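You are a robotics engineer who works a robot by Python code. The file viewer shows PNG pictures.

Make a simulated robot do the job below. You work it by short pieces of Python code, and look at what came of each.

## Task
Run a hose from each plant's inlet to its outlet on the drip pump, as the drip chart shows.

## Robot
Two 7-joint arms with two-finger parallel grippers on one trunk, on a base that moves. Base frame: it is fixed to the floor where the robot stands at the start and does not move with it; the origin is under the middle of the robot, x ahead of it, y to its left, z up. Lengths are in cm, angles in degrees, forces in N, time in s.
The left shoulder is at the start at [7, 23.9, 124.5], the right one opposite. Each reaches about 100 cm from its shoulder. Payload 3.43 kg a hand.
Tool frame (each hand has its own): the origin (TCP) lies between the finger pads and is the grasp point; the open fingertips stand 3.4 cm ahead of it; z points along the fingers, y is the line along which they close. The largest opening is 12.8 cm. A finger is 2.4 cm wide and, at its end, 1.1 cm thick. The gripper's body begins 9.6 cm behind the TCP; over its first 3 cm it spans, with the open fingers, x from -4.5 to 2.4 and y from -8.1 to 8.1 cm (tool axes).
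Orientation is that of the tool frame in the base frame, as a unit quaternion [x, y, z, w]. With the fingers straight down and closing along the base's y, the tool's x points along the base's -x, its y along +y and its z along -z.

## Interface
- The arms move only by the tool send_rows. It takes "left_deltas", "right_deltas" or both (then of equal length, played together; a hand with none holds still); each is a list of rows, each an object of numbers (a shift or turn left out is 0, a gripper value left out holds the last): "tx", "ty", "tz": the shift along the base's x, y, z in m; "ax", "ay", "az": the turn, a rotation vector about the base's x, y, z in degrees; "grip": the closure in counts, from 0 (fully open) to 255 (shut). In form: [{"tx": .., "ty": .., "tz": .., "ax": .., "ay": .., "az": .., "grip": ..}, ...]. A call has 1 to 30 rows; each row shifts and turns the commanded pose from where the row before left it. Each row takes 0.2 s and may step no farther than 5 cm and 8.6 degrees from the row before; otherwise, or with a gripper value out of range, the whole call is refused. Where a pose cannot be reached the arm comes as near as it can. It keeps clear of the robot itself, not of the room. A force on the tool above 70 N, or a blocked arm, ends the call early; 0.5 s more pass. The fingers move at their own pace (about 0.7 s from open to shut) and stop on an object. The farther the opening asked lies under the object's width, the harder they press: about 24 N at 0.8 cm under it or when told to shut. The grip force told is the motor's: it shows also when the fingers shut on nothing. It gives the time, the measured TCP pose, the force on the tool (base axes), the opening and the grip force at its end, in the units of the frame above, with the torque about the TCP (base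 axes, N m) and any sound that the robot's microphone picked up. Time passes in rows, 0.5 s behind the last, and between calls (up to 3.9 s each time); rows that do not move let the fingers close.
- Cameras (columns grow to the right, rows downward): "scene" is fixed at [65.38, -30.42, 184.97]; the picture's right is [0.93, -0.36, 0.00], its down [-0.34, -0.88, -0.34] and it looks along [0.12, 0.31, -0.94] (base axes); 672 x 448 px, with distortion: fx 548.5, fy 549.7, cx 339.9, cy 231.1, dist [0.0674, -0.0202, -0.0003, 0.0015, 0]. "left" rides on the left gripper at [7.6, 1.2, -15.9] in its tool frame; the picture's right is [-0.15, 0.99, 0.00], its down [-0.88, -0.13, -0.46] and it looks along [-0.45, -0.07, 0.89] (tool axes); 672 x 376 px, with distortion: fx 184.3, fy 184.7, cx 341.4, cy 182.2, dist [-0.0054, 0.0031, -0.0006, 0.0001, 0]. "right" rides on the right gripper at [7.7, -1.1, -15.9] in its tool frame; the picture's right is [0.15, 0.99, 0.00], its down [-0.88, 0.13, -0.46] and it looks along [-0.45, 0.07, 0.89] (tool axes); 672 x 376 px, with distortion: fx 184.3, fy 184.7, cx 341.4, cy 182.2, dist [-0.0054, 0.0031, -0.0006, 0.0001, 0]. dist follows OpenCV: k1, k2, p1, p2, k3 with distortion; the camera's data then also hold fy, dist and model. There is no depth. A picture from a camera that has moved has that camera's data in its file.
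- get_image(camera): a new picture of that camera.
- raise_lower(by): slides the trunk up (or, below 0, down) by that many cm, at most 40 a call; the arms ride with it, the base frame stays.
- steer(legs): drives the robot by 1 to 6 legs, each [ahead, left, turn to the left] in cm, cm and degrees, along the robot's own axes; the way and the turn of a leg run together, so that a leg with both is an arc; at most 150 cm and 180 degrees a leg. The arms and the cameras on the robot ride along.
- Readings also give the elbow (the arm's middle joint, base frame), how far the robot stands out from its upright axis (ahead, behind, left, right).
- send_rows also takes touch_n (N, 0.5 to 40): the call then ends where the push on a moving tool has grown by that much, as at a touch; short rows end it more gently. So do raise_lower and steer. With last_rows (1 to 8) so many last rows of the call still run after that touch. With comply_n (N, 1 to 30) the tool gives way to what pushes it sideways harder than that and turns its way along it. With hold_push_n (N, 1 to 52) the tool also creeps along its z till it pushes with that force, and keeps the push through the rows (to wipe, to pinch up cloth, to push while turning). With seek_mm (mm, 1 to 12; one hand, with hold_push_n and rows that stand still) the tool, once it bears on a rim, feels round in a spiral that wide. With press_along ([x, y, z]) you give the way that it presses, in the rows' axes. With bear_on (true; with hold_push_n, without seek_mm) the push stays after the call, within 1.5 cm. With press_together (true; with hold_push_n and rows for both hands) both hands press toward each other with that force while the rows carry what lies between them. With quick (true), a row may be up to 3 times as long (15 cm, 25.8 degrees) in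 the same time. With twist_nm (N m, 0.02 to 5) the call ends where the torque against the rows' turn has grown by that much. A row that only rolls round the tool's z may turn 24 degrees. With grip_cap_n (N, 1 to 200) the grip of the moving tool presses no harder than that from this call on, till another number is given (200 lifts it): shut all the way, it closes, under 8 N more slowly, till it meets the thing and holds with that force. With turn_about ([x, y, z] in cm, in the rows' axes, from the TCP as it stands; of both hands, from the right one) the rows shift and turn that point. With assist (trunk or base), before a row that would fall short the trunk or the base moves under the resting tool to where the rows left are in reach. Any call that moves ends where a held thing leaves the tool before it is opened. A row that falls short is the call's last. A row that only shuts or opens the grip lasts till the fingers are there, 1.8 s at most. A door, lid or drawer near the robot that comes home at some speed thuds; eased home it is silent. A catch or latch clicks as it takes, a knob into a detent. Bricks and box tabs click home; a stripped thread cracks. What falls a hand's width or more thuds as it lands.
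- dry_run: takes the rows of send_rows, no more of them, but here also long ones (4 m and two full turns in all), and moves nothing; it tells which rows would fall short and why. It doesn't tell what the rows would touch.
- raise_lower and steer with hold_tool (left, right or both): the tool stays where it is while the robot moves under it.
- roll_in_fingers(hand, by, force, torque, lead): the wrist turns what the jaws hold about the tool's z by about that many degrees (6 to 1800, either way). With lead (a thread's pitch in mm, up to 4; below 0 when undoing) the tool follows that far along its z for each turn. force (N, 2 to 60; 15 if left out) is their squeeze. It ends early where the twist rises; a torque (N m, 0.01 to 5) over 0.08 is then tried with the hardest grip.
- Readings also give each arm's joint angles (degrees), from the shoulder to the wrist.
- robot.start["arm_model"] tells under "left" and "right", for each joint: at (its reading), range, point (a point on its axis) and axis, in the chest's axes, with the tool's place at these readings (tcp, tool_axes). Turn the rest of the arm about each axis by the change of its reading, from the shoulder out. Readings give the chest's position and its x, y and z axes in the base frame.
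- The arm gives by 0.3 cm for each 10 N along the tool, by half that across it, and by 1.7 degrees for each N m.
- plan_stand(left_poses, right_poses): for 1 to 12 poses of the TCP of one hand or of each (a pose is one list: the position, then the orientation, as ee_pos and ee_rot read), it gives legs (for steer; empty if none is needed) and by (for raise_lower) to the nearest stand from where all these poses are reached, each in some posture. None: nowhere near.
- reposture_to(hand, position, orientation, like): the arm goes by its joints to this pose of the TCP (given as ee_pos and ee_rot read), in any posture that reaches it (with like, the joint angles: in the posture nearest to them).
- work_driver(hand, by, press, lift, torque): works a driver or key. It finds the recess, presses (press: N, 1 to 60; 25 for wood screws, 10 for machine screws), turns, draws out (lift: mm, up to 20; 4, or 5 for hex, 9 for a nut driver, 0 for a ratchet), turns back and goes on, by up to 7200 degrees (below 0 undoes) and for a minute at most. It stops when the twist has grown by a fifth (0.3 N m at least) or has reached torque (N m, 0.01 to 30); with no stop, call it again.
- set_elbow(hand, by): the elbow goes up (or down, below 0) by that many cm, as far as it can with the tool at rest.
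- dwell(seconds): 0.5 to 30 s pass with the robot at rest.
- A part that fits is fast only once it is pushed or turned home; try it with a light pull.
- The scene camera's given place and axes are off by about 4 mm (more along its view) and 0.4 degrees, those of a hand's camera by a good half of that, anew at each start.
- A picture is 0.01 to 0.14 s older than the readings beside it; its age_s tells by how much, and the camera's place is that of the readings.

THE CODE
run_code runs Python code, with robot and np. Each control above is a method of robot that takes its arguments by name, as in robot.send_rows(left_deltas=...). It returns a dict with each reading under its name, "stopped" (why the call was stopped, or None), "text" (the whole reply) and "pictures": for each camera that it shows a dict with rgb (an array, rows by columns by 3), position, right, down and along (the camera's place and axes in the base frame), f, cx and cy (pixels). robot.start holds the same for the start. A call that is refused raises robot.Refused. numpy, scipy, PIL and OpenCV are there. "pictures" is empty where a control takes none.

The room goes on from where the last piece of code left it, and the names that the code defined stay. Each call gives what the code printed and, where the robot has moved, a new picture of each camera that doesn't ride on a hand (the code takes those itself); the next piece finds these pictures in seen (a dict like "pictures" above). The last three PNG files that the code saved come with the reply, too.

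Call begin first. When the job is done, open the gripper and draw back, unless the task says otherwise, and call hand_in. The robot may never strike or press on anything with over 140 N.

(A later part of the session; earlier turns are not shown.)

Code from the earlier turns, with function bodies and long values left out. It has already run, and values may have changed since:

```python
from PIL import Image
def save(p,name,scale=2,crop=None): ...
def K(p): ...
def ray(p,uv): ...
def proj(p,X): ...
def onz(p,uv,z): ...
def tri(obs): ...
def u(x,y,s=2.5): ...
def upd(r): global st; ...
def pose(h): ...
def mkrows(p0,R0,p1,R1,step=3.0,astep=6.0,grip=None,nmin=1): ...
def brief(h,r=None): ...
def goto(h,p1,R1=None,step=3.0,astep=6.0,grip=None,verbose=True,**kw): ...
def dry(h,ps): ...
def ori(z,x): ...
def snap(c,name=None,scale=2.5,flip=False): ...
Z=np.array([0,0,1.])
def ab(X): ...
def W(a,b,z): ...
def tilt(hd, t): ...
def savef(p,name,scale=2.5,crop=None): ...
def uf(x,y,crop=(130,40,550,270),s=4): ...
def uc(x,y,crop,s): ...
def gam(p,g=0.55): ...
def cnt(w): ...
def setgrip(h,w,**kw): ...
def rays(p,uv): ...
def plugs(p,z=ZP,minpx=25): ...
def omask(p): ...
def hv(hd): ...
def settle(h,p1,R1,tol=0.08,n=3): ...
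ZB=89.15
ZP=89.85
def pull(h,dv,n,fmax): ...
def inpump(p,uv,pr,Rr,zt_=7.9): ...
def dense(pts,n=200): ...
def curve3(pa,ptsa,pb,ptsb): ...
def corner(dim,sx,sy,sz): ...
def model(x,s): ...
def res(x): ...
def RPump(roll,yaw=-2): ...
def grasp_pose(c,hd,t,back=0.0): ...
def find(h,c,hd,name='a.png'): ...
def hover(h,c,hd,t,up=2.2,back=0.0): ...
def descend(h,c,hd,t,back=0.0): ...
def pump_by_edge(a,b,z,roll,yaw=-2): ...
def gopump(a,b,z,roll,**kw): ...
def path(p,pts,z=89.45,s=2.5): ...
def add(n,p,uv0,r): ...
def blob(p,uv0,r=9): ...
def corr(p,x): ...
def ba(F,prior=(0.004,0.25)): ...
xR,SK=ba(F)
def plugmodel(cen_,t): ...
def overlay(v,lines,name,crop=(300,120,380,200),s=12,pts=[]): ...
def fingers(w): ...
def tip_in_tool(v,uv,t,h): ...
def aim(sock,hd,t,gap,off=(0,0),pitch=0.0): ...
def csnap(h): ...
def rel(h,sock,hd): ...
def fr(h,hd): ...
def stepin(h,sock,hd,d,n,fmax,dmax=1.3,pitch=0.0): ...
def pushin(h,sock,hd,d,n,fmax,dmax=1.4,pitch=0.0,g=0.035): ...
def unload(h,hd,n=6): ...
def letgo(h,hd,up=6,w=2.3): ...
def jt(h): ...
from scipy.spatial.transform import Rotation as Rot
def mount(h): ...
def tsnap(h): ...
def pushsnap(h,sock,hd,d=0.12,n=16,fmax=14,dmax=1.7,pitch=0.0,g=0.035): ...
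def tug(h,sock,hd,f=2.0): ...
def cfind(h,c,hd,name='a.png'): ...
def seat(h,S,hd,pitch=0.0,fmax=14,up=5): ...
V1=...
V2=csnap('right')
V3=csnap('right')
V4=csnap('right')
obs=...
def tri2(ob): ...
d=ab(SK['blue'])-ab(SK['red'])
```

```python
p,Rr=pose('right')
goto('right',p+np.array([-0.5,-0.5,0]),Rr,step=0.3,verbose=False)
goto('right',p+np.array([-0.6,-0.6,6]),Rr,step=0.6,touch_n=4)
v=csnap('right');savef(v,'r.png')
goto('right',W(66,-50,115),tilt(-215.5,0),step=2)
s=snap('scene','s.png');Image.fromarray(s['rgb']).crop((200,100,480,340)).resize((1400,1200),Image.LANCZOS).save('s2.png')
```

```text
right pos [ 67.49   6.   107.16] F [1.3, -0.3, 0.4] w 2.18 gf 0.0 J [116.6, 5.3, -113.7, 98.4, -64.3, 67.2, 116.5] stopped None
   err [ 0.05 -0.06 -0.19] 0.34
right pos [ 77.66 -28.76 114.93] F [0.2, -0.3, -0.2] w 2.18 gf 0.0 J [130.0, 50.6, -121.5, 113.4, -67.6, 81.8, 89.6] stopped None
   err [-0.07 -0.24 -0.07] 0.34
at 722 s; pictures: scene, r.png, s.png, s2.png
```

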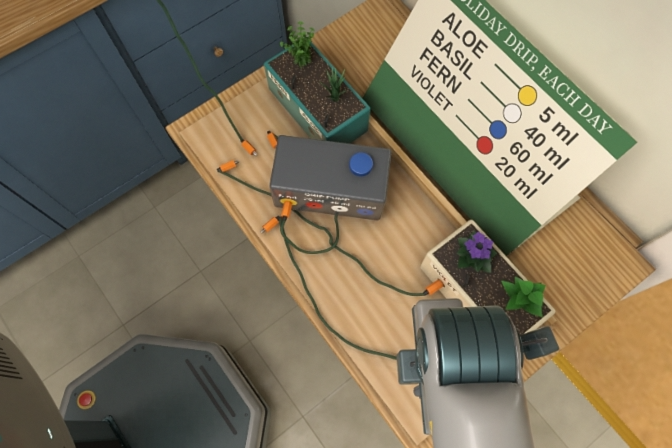

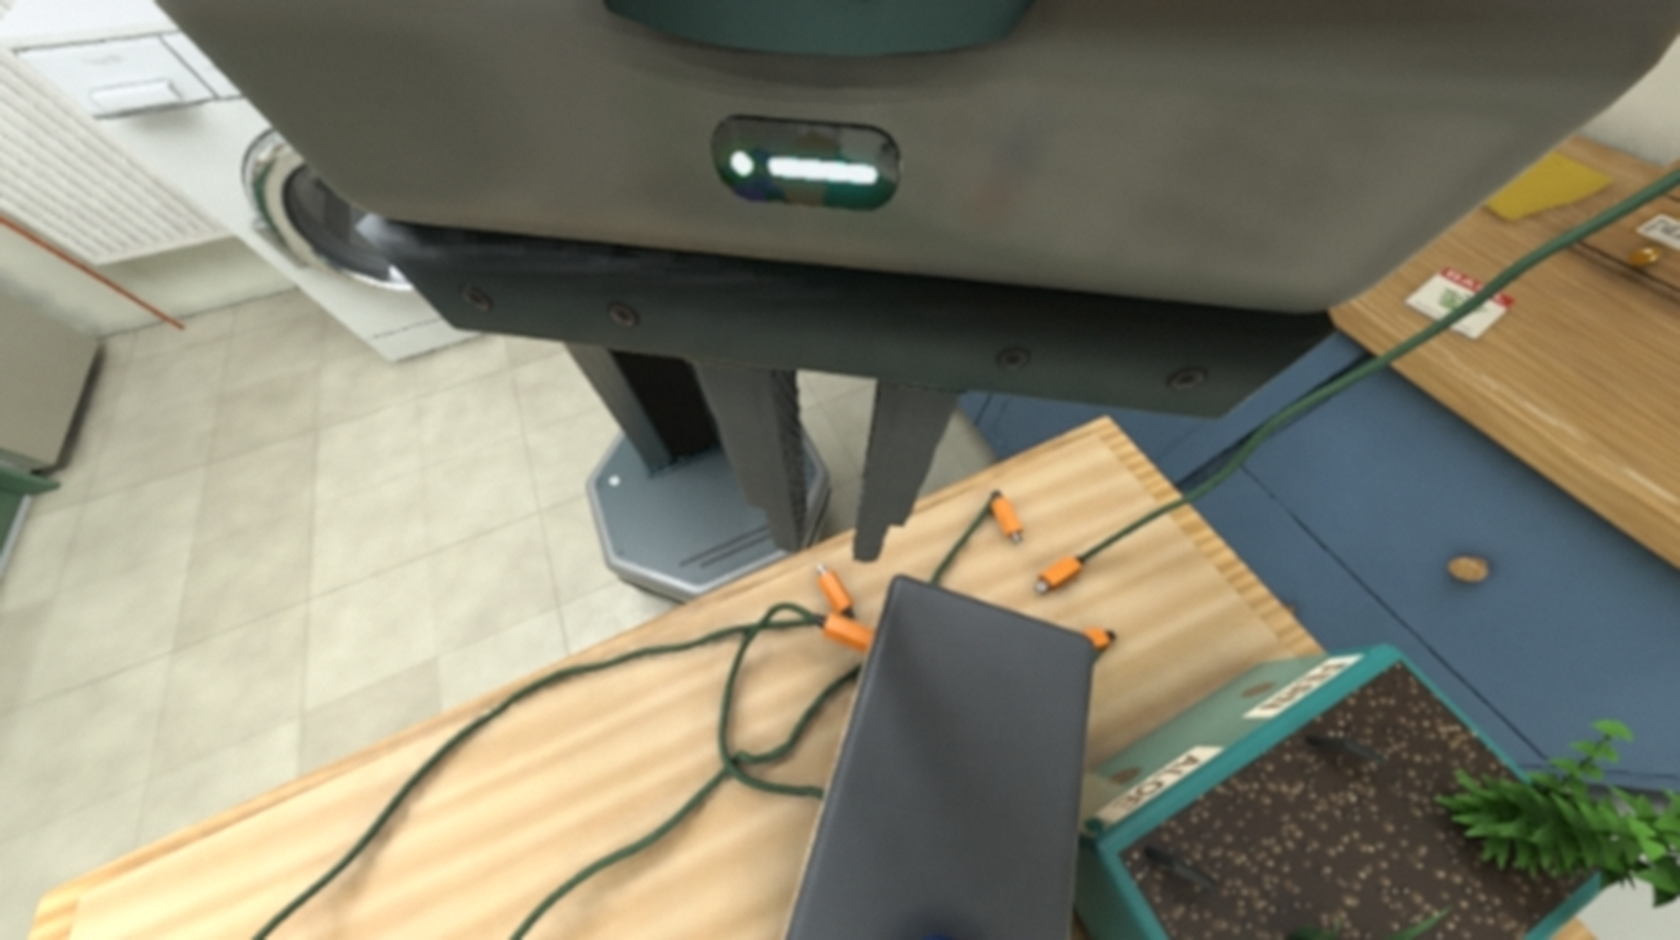

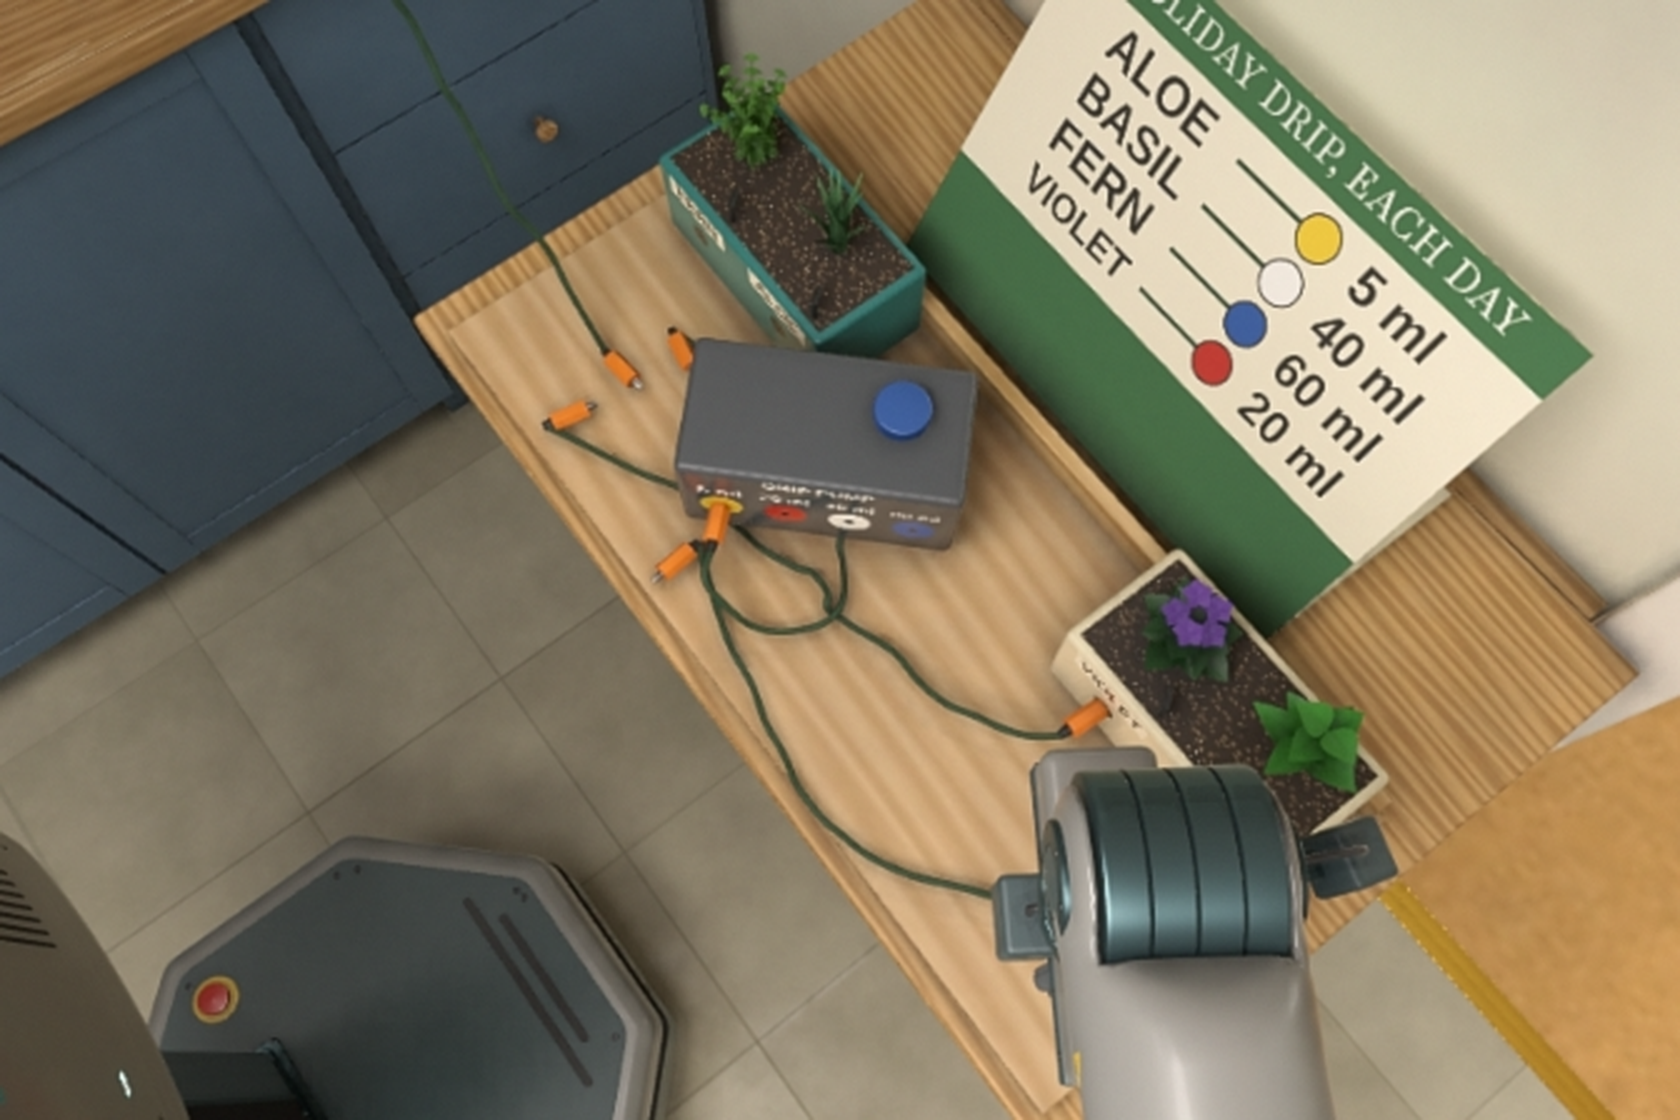

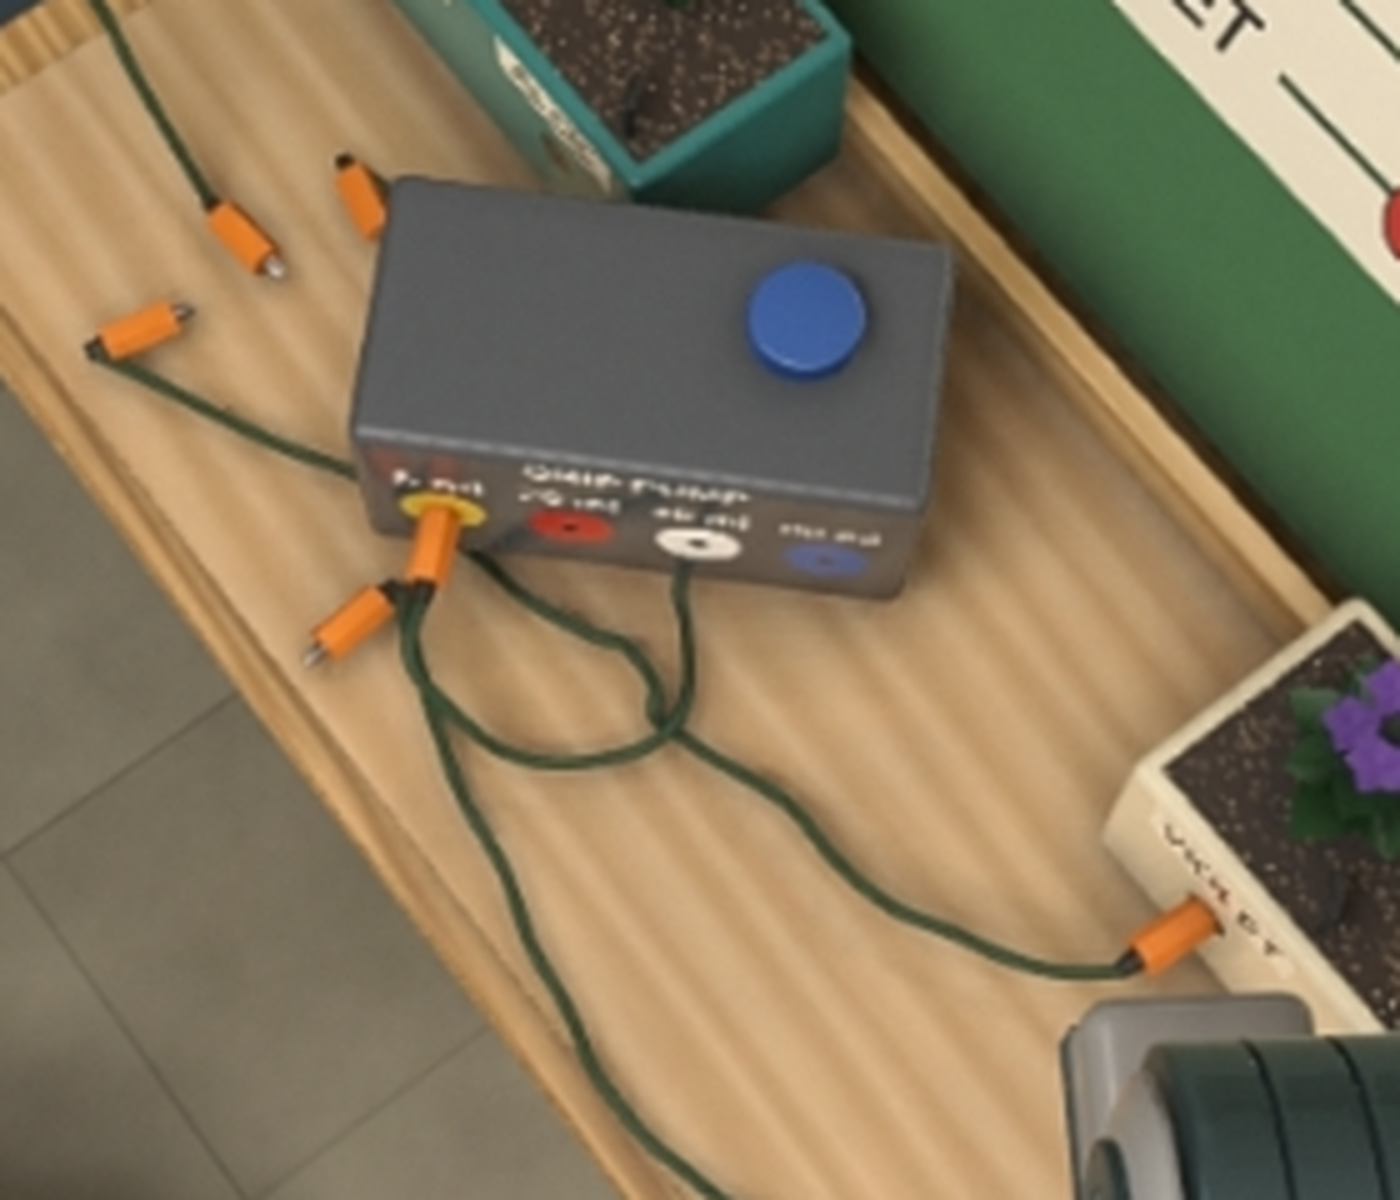

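```python
def u2(x,y): return (200+(x+.5)/5-.5,100+(y+.5)/5-.5)
C=np.array([ab(onz(s,u2(*q),99.1)) for q in [(398,178),(950,245),(922,503),(355,432)]]);print(C,C.mean(0))
d=(C[1]+C[2]-C[0]-C[3])/2;print(np.linalg.norm(d),np.degrees(np.arctan2(d[1],d[0])),np.linalg.norm(C[0]-C[3]))
v=v
cr=(0,0,672,376)
print([ab(onz(v,uf(*q,cr,2.5),99.1)) for q in [(897,577),(1092,645),(788,935),(1073,935)]])
S0=robot.start['pictures']['scene']
Image.fromarray(S0['rgb']).crop((200,100,480,340)).resize((1400,1200),Image.LANCZOS).save('s0.png')
im=(np.asarray(S0['rgb']).astype(float)+np.asarray(s['rgb']))/2
Image.fromarray(im.astype(np.uint8)).crop((240,10,600,370)).resize((1260,1260),Image.LANCZOS).save('s1.png')
```

```text
[[ 75.38  -3.28  99.1 ]
 [ 89.01 -17.41  99.1 ]
 [ 81.99 -24.32  99.1 ]
 [ 68.43 -10.28  99.1 ]] [ 78.7  -13.82  99.1 ]
19.57393782265434 -46.014209549931586 9.863390831025876
[array([ 68.38, -11.19,  99.1 ]), array([75.59, -4.31, 99.1 ]), array([ 78.67, -22.09,  99.1 ]), array([ 83.51, -12.23,  99.1 ])]
at 722 s; pictures: s0.png, s1.png
```

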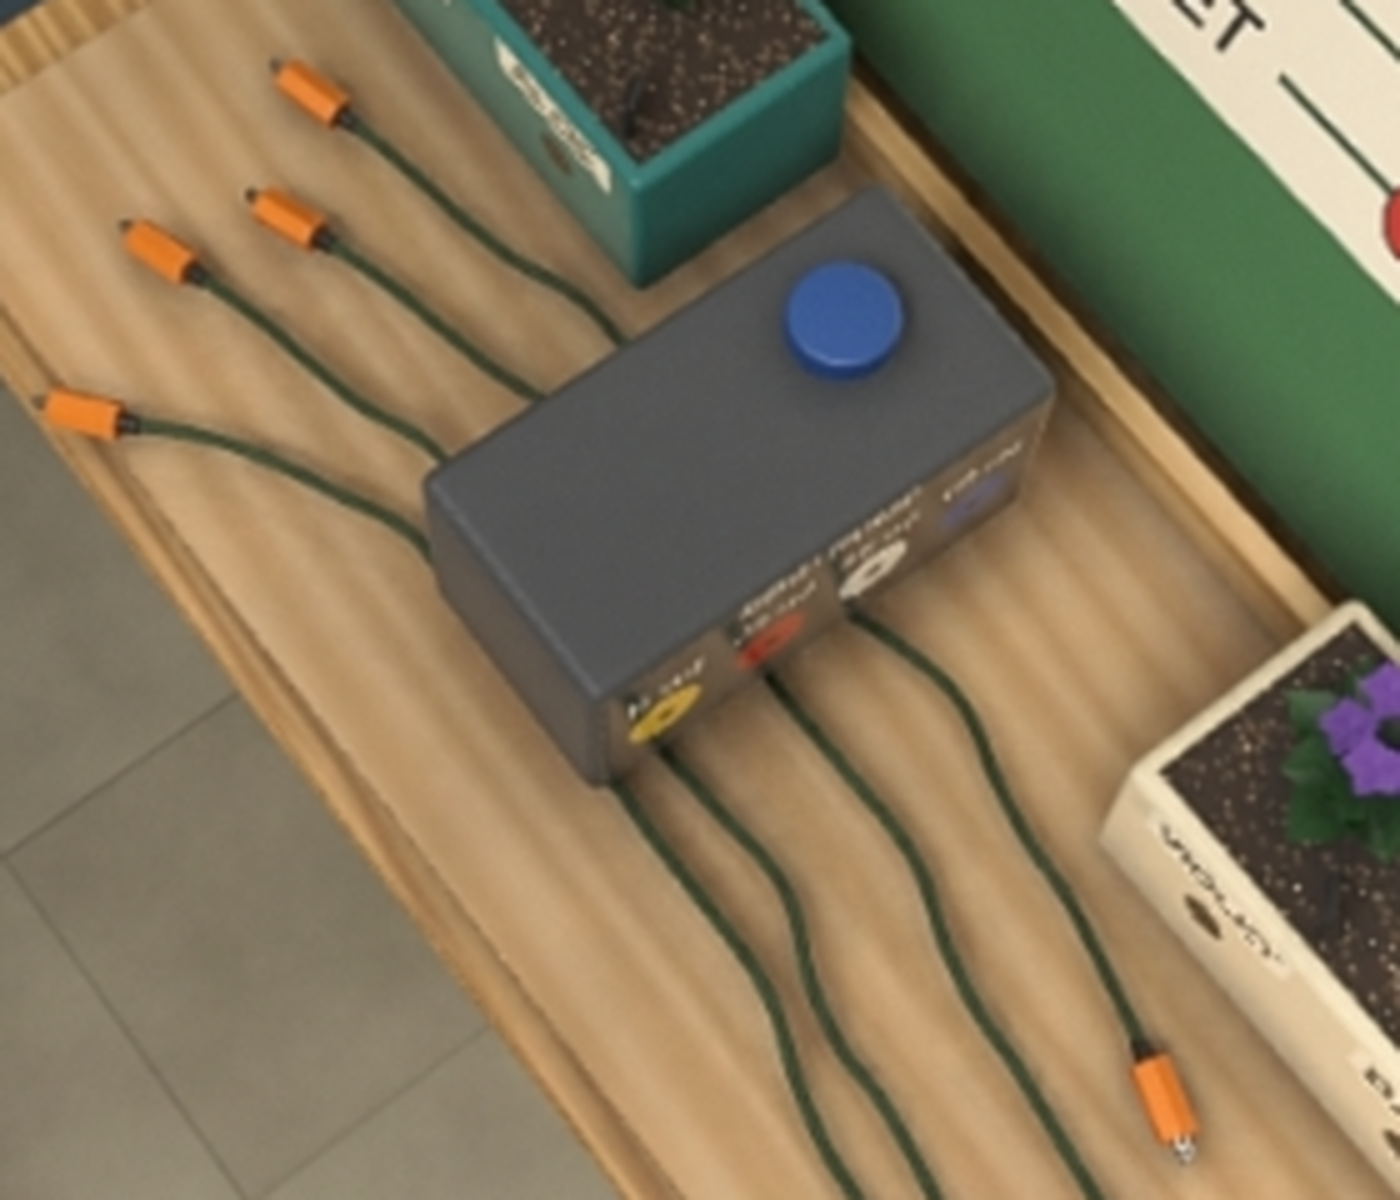

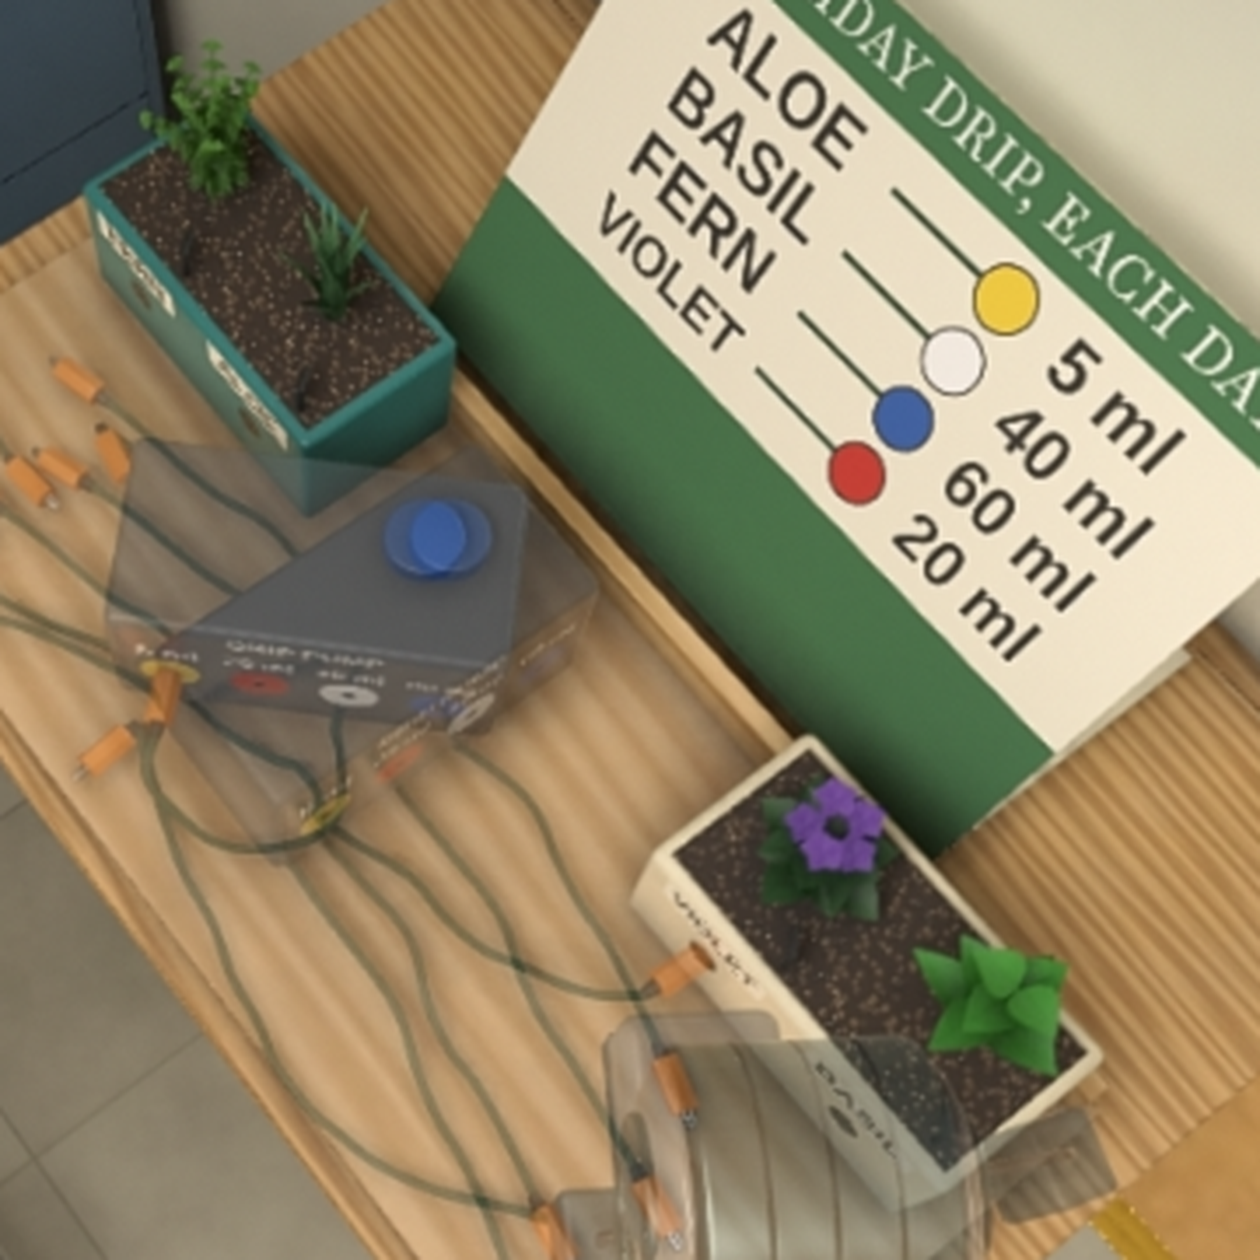

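```python
C0=np.array([ab(onz(S0,u2(*q),99.3)) for q in [(425,480),(875,185),(1055,385),(595,698)]]);print('start (scene frame)',C0,C0.mean(0))
hd=-45.8;F0=np.array([71.98,-7.75]);e=np.array([np.cos(np.radians(hd)),np.sin(np.radians(hd))])
g=F0+4.3*e;print(g)
r=dry('right',[(W(66,-40,116),tilt(-130,0)),(W(g[0],g[1],114),tilt(hd,0)),(W(g[0],g[1],98.3),tilt(hd,0)),(W(75,-19,99.5),tilt(-2,-5))])
if 'every row' in r['text']:
    goto('right',W(66,-40,116),tilt(-130,0),step=2.5,astep=7,verbose=False)
    goto('right',W(g[0],g[1],114),tilt(hd,0),step=2.5,astep=7,verbose=False)
    setgrip('right',11.8)
    goto('right',W(g[0],g[1],104),tilt(hd,0),step=0.6,touch_n=4)
    v=csnap('right');savef(v,'r.png')
```

```text
start (scene frame) [[ 69.22 -13.28  99.3 ]
 [ 88.37 -14.03  99.3 ]
 [ 88.3  -23.84  99.3 ]
 [ 69.   -23.04  99.3 ]] [ 78.72 -18.55  99.3 ]
[ 74.98 -10.83]
every row is in reach
right pos [ 74.82  11.5  114.05] F [0.1, -0.6, -0.5] w 11.83 gf 0.1 J [107.1, 1.4, -95.3, 74.0, -71.8, 90.1, -62.7] stopped None
right pos [ 74.77  11.48 104.2 ] F [0.1, -0.4, 0.7] w 11.83 gf 0.1 J [100.0, 1.9, -100.4, 78.2, -78.2, 82.0, -59.8] stopped None
   err [-0.1  -0.08  0.2 ] 0.12
at 734 s; pictures: scene, r.png
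```

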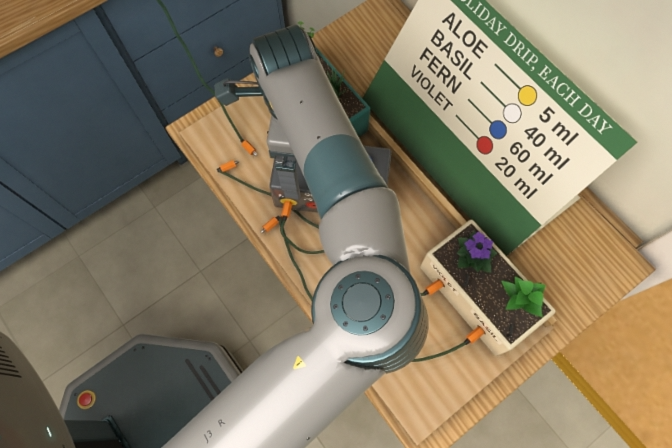

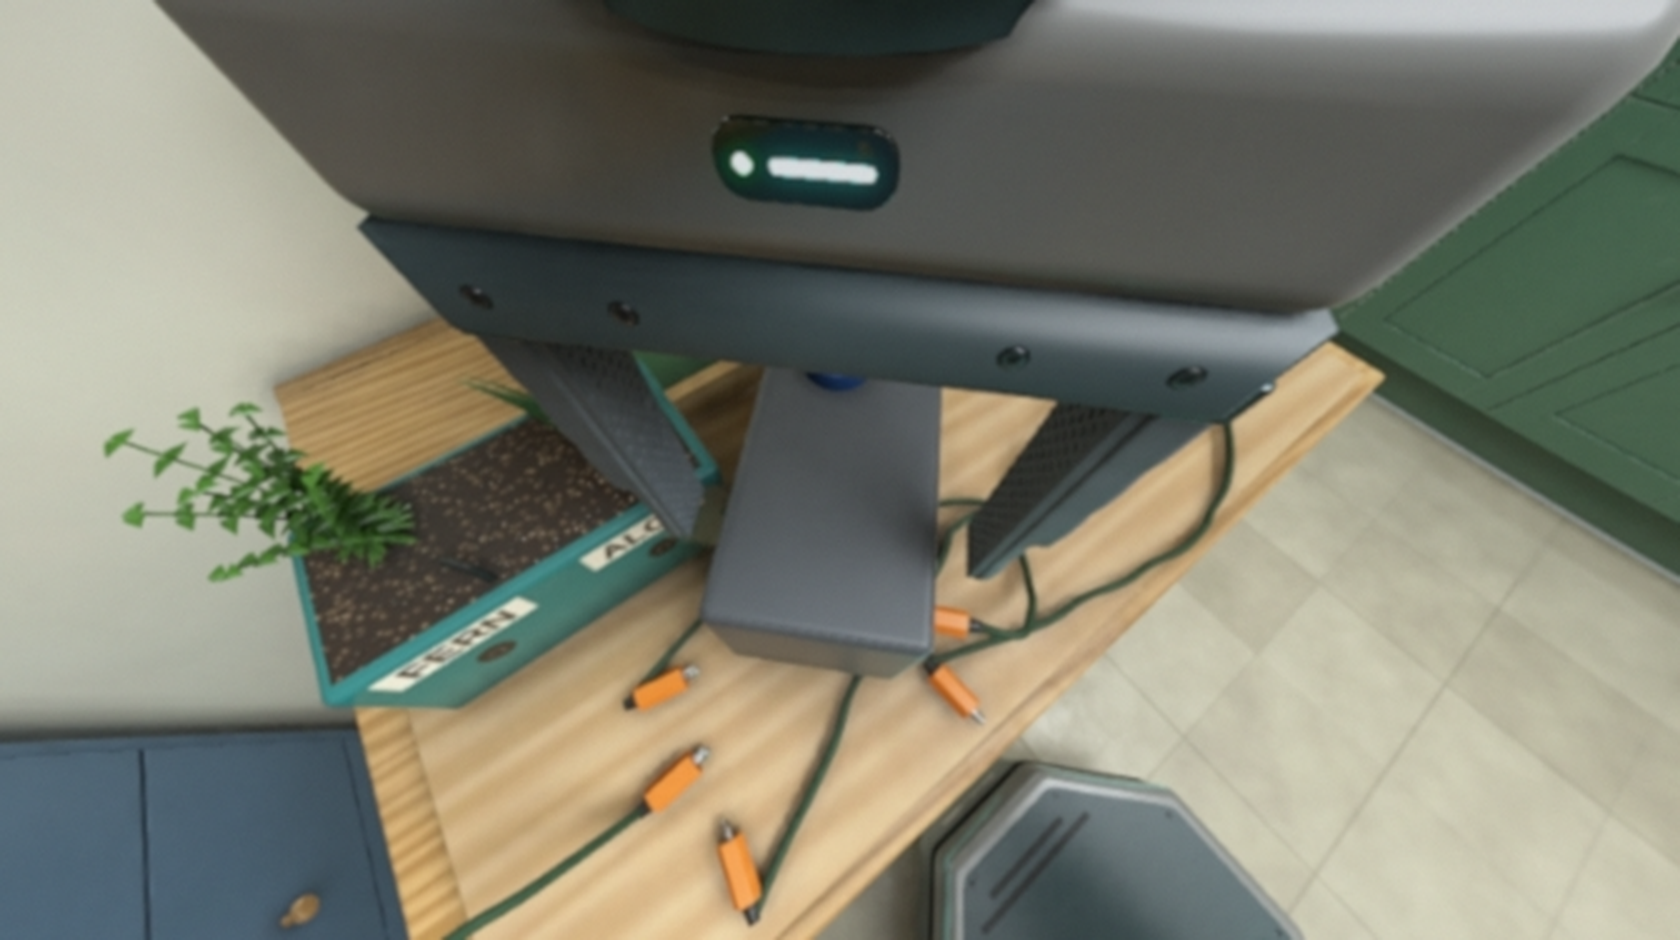

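```python
Q=np.array([ab(onz(v,uf(*q,cr,2.5),99.0))[:2] for q in [(703,620),(932,650),(765,372),(941,392)]])
n=np.array([-e[1],e[0]]);print((Q-g)@e,(Q-g)@n)
off=((Q-g)@n).mean();g2=g+off*n;print(off,g2)
goto('right',W(g2[0],g2[1],104),tilt(hd,0),step=0.4,verbose=False)
r=goto('right',W(g2[0],g2[1],98.4),tilt(hd,0),step=0.35,touch_n=3)
if not r['stopped']:
    setgrip('right',10.6);r=setgrip('right',0)
    print(r['right_force'],r['right_ft_torque'])
v=csnap('right');savef(v,'r.png')
```

```text
[-4.36 -4.13  9.71  9.73] [ 5.01 -5.02  5.17 -4.93]
0.05825118503907478 [ 75.02 -10.79]
right pos [74.96 11.65 98.39] F [-0.5, 0.9, 0.0] w 11.83 gf 0.0 J [95.7, 1.0, -103.1, 77.3, -81.8, 79.1, -59.6] stopped None
   err [ 0.06  0.04 -0.01] 0.51
right pos [74.89 11.48 98.47] F [0.1, -0.1, -0.1] w 10.59 gf 0.1 J [95.7, 1.4, -103.0, 77.9, -82.1, 78.7, -59.3] stopped None
right pos [74.87 11.49 98.46] F [-1.9, -0.9, 0.8] w 10.29 gf 23.6 J [95.7, 1.4, -103.0, 77.9, -82.2, 78.6, -59.4] stopped None
[-1.9, -0.9, 0.8] [0.08, -0.03, 0.03]
at 741 s; pictures: scene, r.png
```

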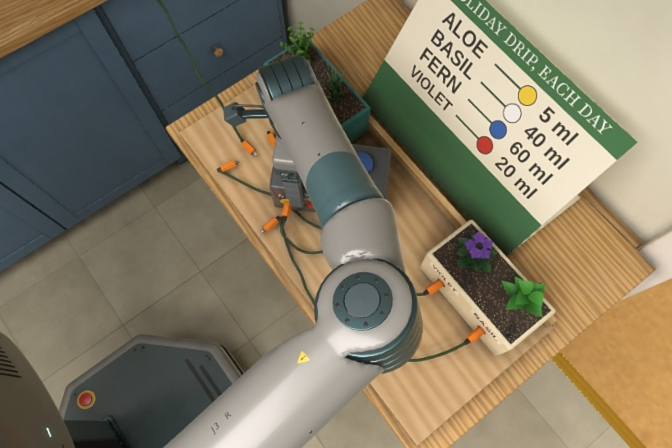

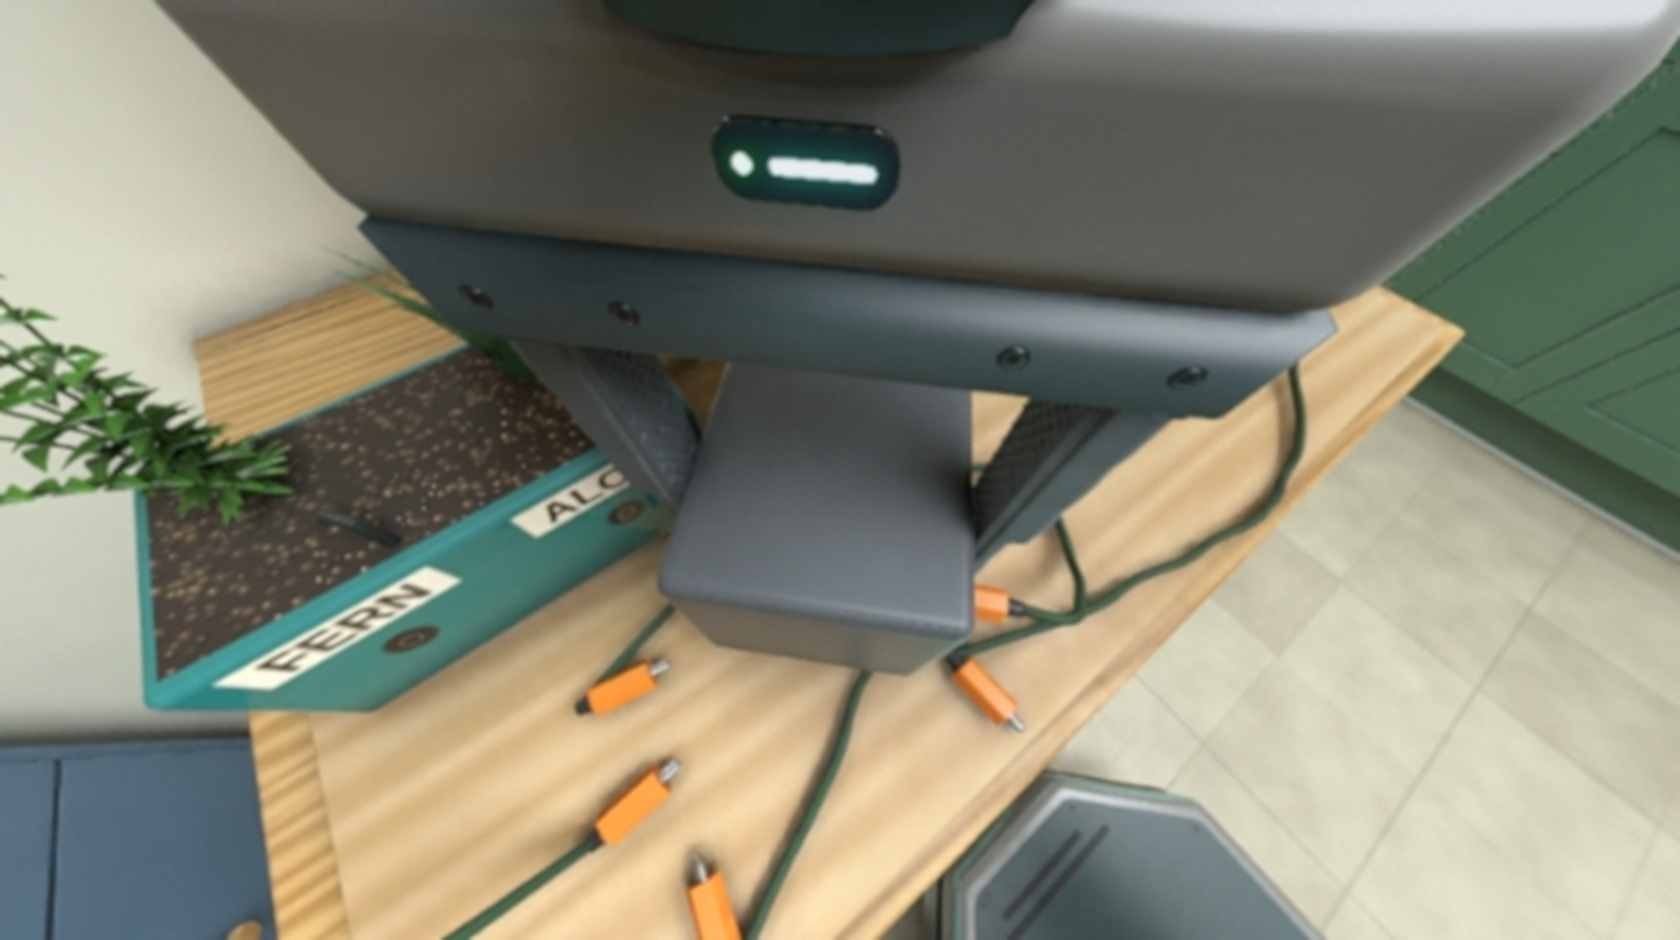

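```python
p0,R0=pose('right')
E=W(*(g2+15.4*e),89.3);nw=hv(hd+90)
T=Rot.from_rotvec(nw*np.radians(5))
p1=E+T.apply(p0-E);R1=T*R0
r=goto('right',p1+0.3*Z,R1,step=0.2,astep=0.7);print(r['right_ft_torque'])
p1,R1=pose('right')
c0=W(*(g2+5.55*e),0);c1=W(79.6,-19.3,0)
def swing(f):
    Tz=Rot.from_rotvec(Z*np.radians(44.3*f));return c0+(c1-c0)*f+Tz.apply(p1-c0),Tz*R1
for f in (0.12,0.25,0.38,0.5):
    r=goto('right',*swing(f),step=0.3,astep=1.2,verbose=False);print(f,ab(pose('right')[0]),r['right_force'],r['right_ft_torque'],r['right_width'],r['stopped'])
    if np.linalg.norm(r['right_force'])>22 or r['stopped'] or r['right_width']>10.7: break
v=csnap('right');savef(v,'r.png')
```

```text
right pos [75.62 11.16 99.5 ] F [-0.4, 0.8, -14.0] w 10.18 gf 21.9 J [94.8, 3.6, -100.2, 76.2, -78.5, 79.2, -64.2] stopped None
   err [-0.    0.08 -0.56] 0.87
[0.18, -0.01, 0.31]
0.12 [ 75.43 -12.39  99.78] [-4.3, -1.1, -10.3] [0.09, -0.1, -0.3] 10.18 None
0.25 [ 75.19 -13.46  99.53] [-2.2, -3.9, -8.8] [-0.04, -0.43, -0.58] 10.18 None
0.38 [ 75.08 -14.12  99.25] [1.0, -1.6, -11.7] [0.17, -0.31, -0.34] 10.18 None
0.5 [ 74.8  -15.13  99.46] [2.6, -0.2, -13.4] [0.23, -0.05, -0.17] 10.18 None
at 749 s; pictures: scene, r.png
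```

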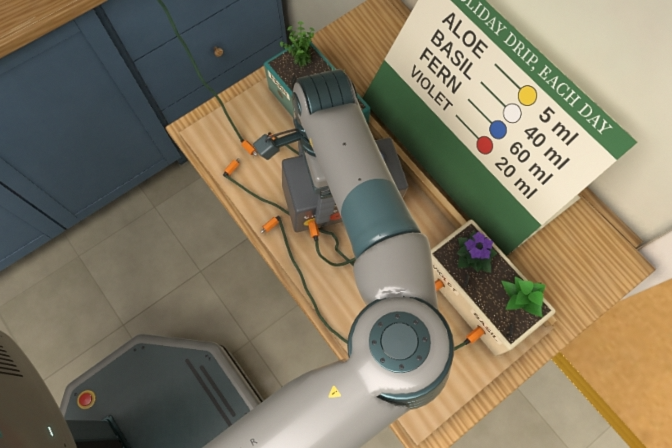

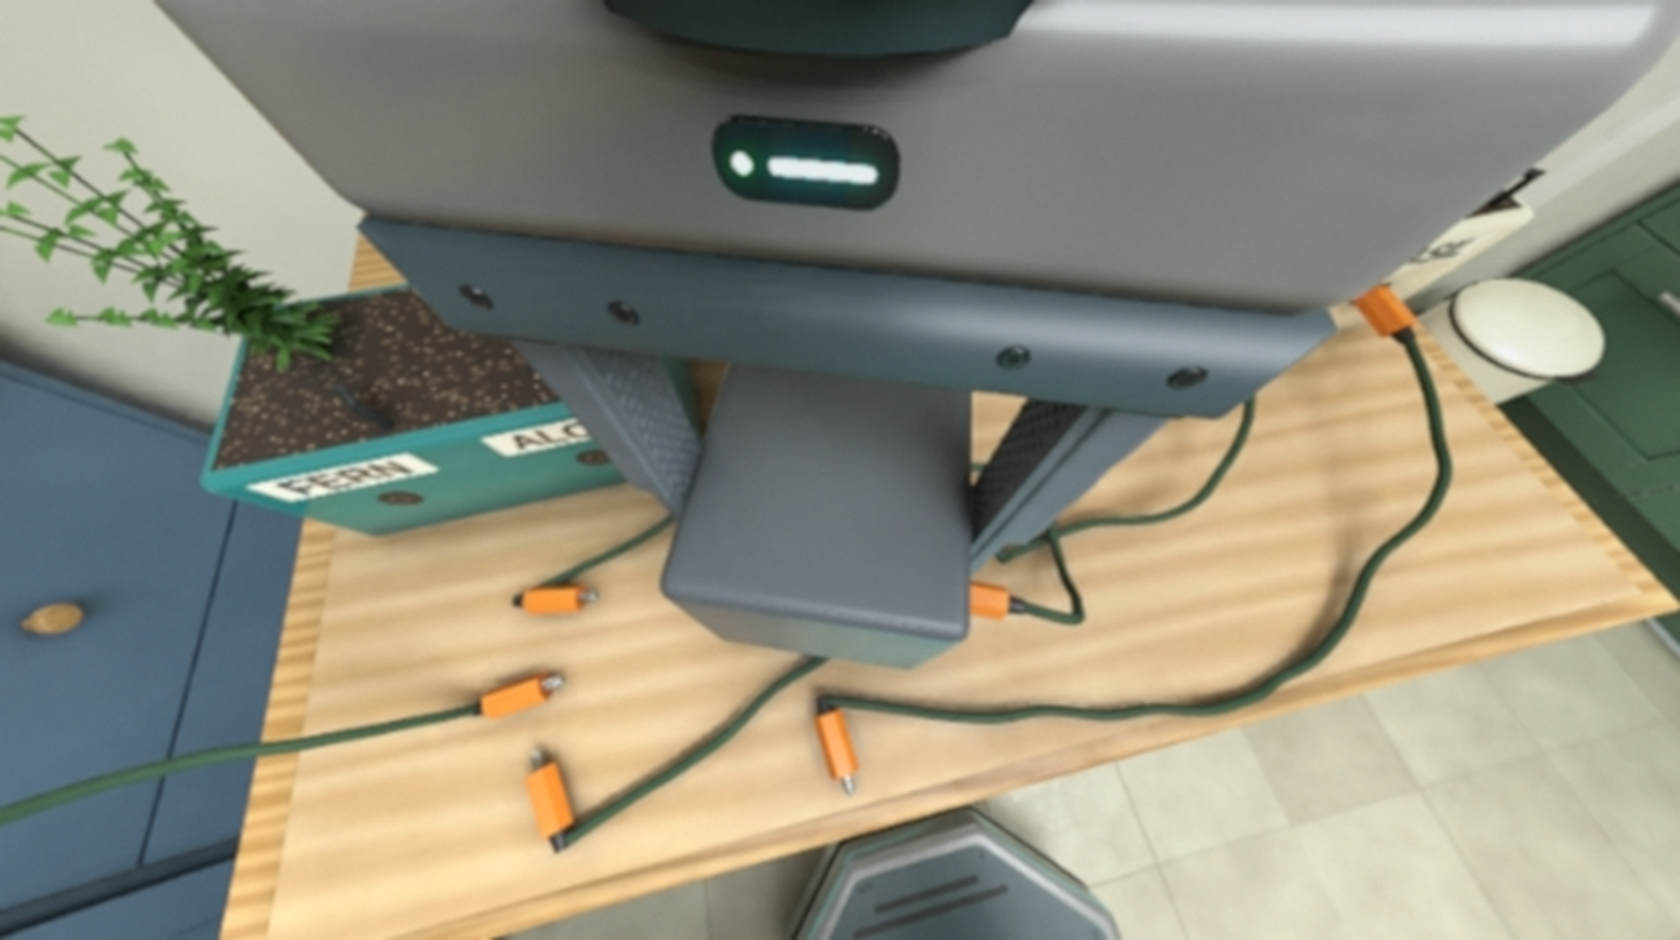

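```python
for f in (0.62,0.75,0.88,1.0):
    r=goto('right',*swing(f),step=0.3,astep=1.2,verbose=False);print(f,ab(pose('right')[0]),r['right_force'],r['right_ft_torque'],r['right_width'],r['stopped'])
    if np.linalg.norm(r['right_force'])>22 or r['stopped'] or r['right_width']>10.7: break
v=csnap('right');savef(v,'r.png');s=snap('scene','s.png')
```

```text
0.62 [ 74.9  -16.24  99.73] [0.5, -0.4, -15.1] [0.1, 0.29, -0.14] 10.21 None
0.75 [ 74.87 -17.3   99.68] [0.1, -3.1, -12.7] [-0.06, 0.01, -0.39] 10.22 None
0.88 [ 75.05 -18.26  99.73] [0.7, -2.7, -9.9] [0.16, -0.39, -0.5] 10.2 None
1.0 [ 74.72 -18.97  99.39] [1.3, -0.3, -8.4] [-0.11, -0.48, -0.32] 10.21 None
at 756 s; pictures: scene, r.png, s.png
```

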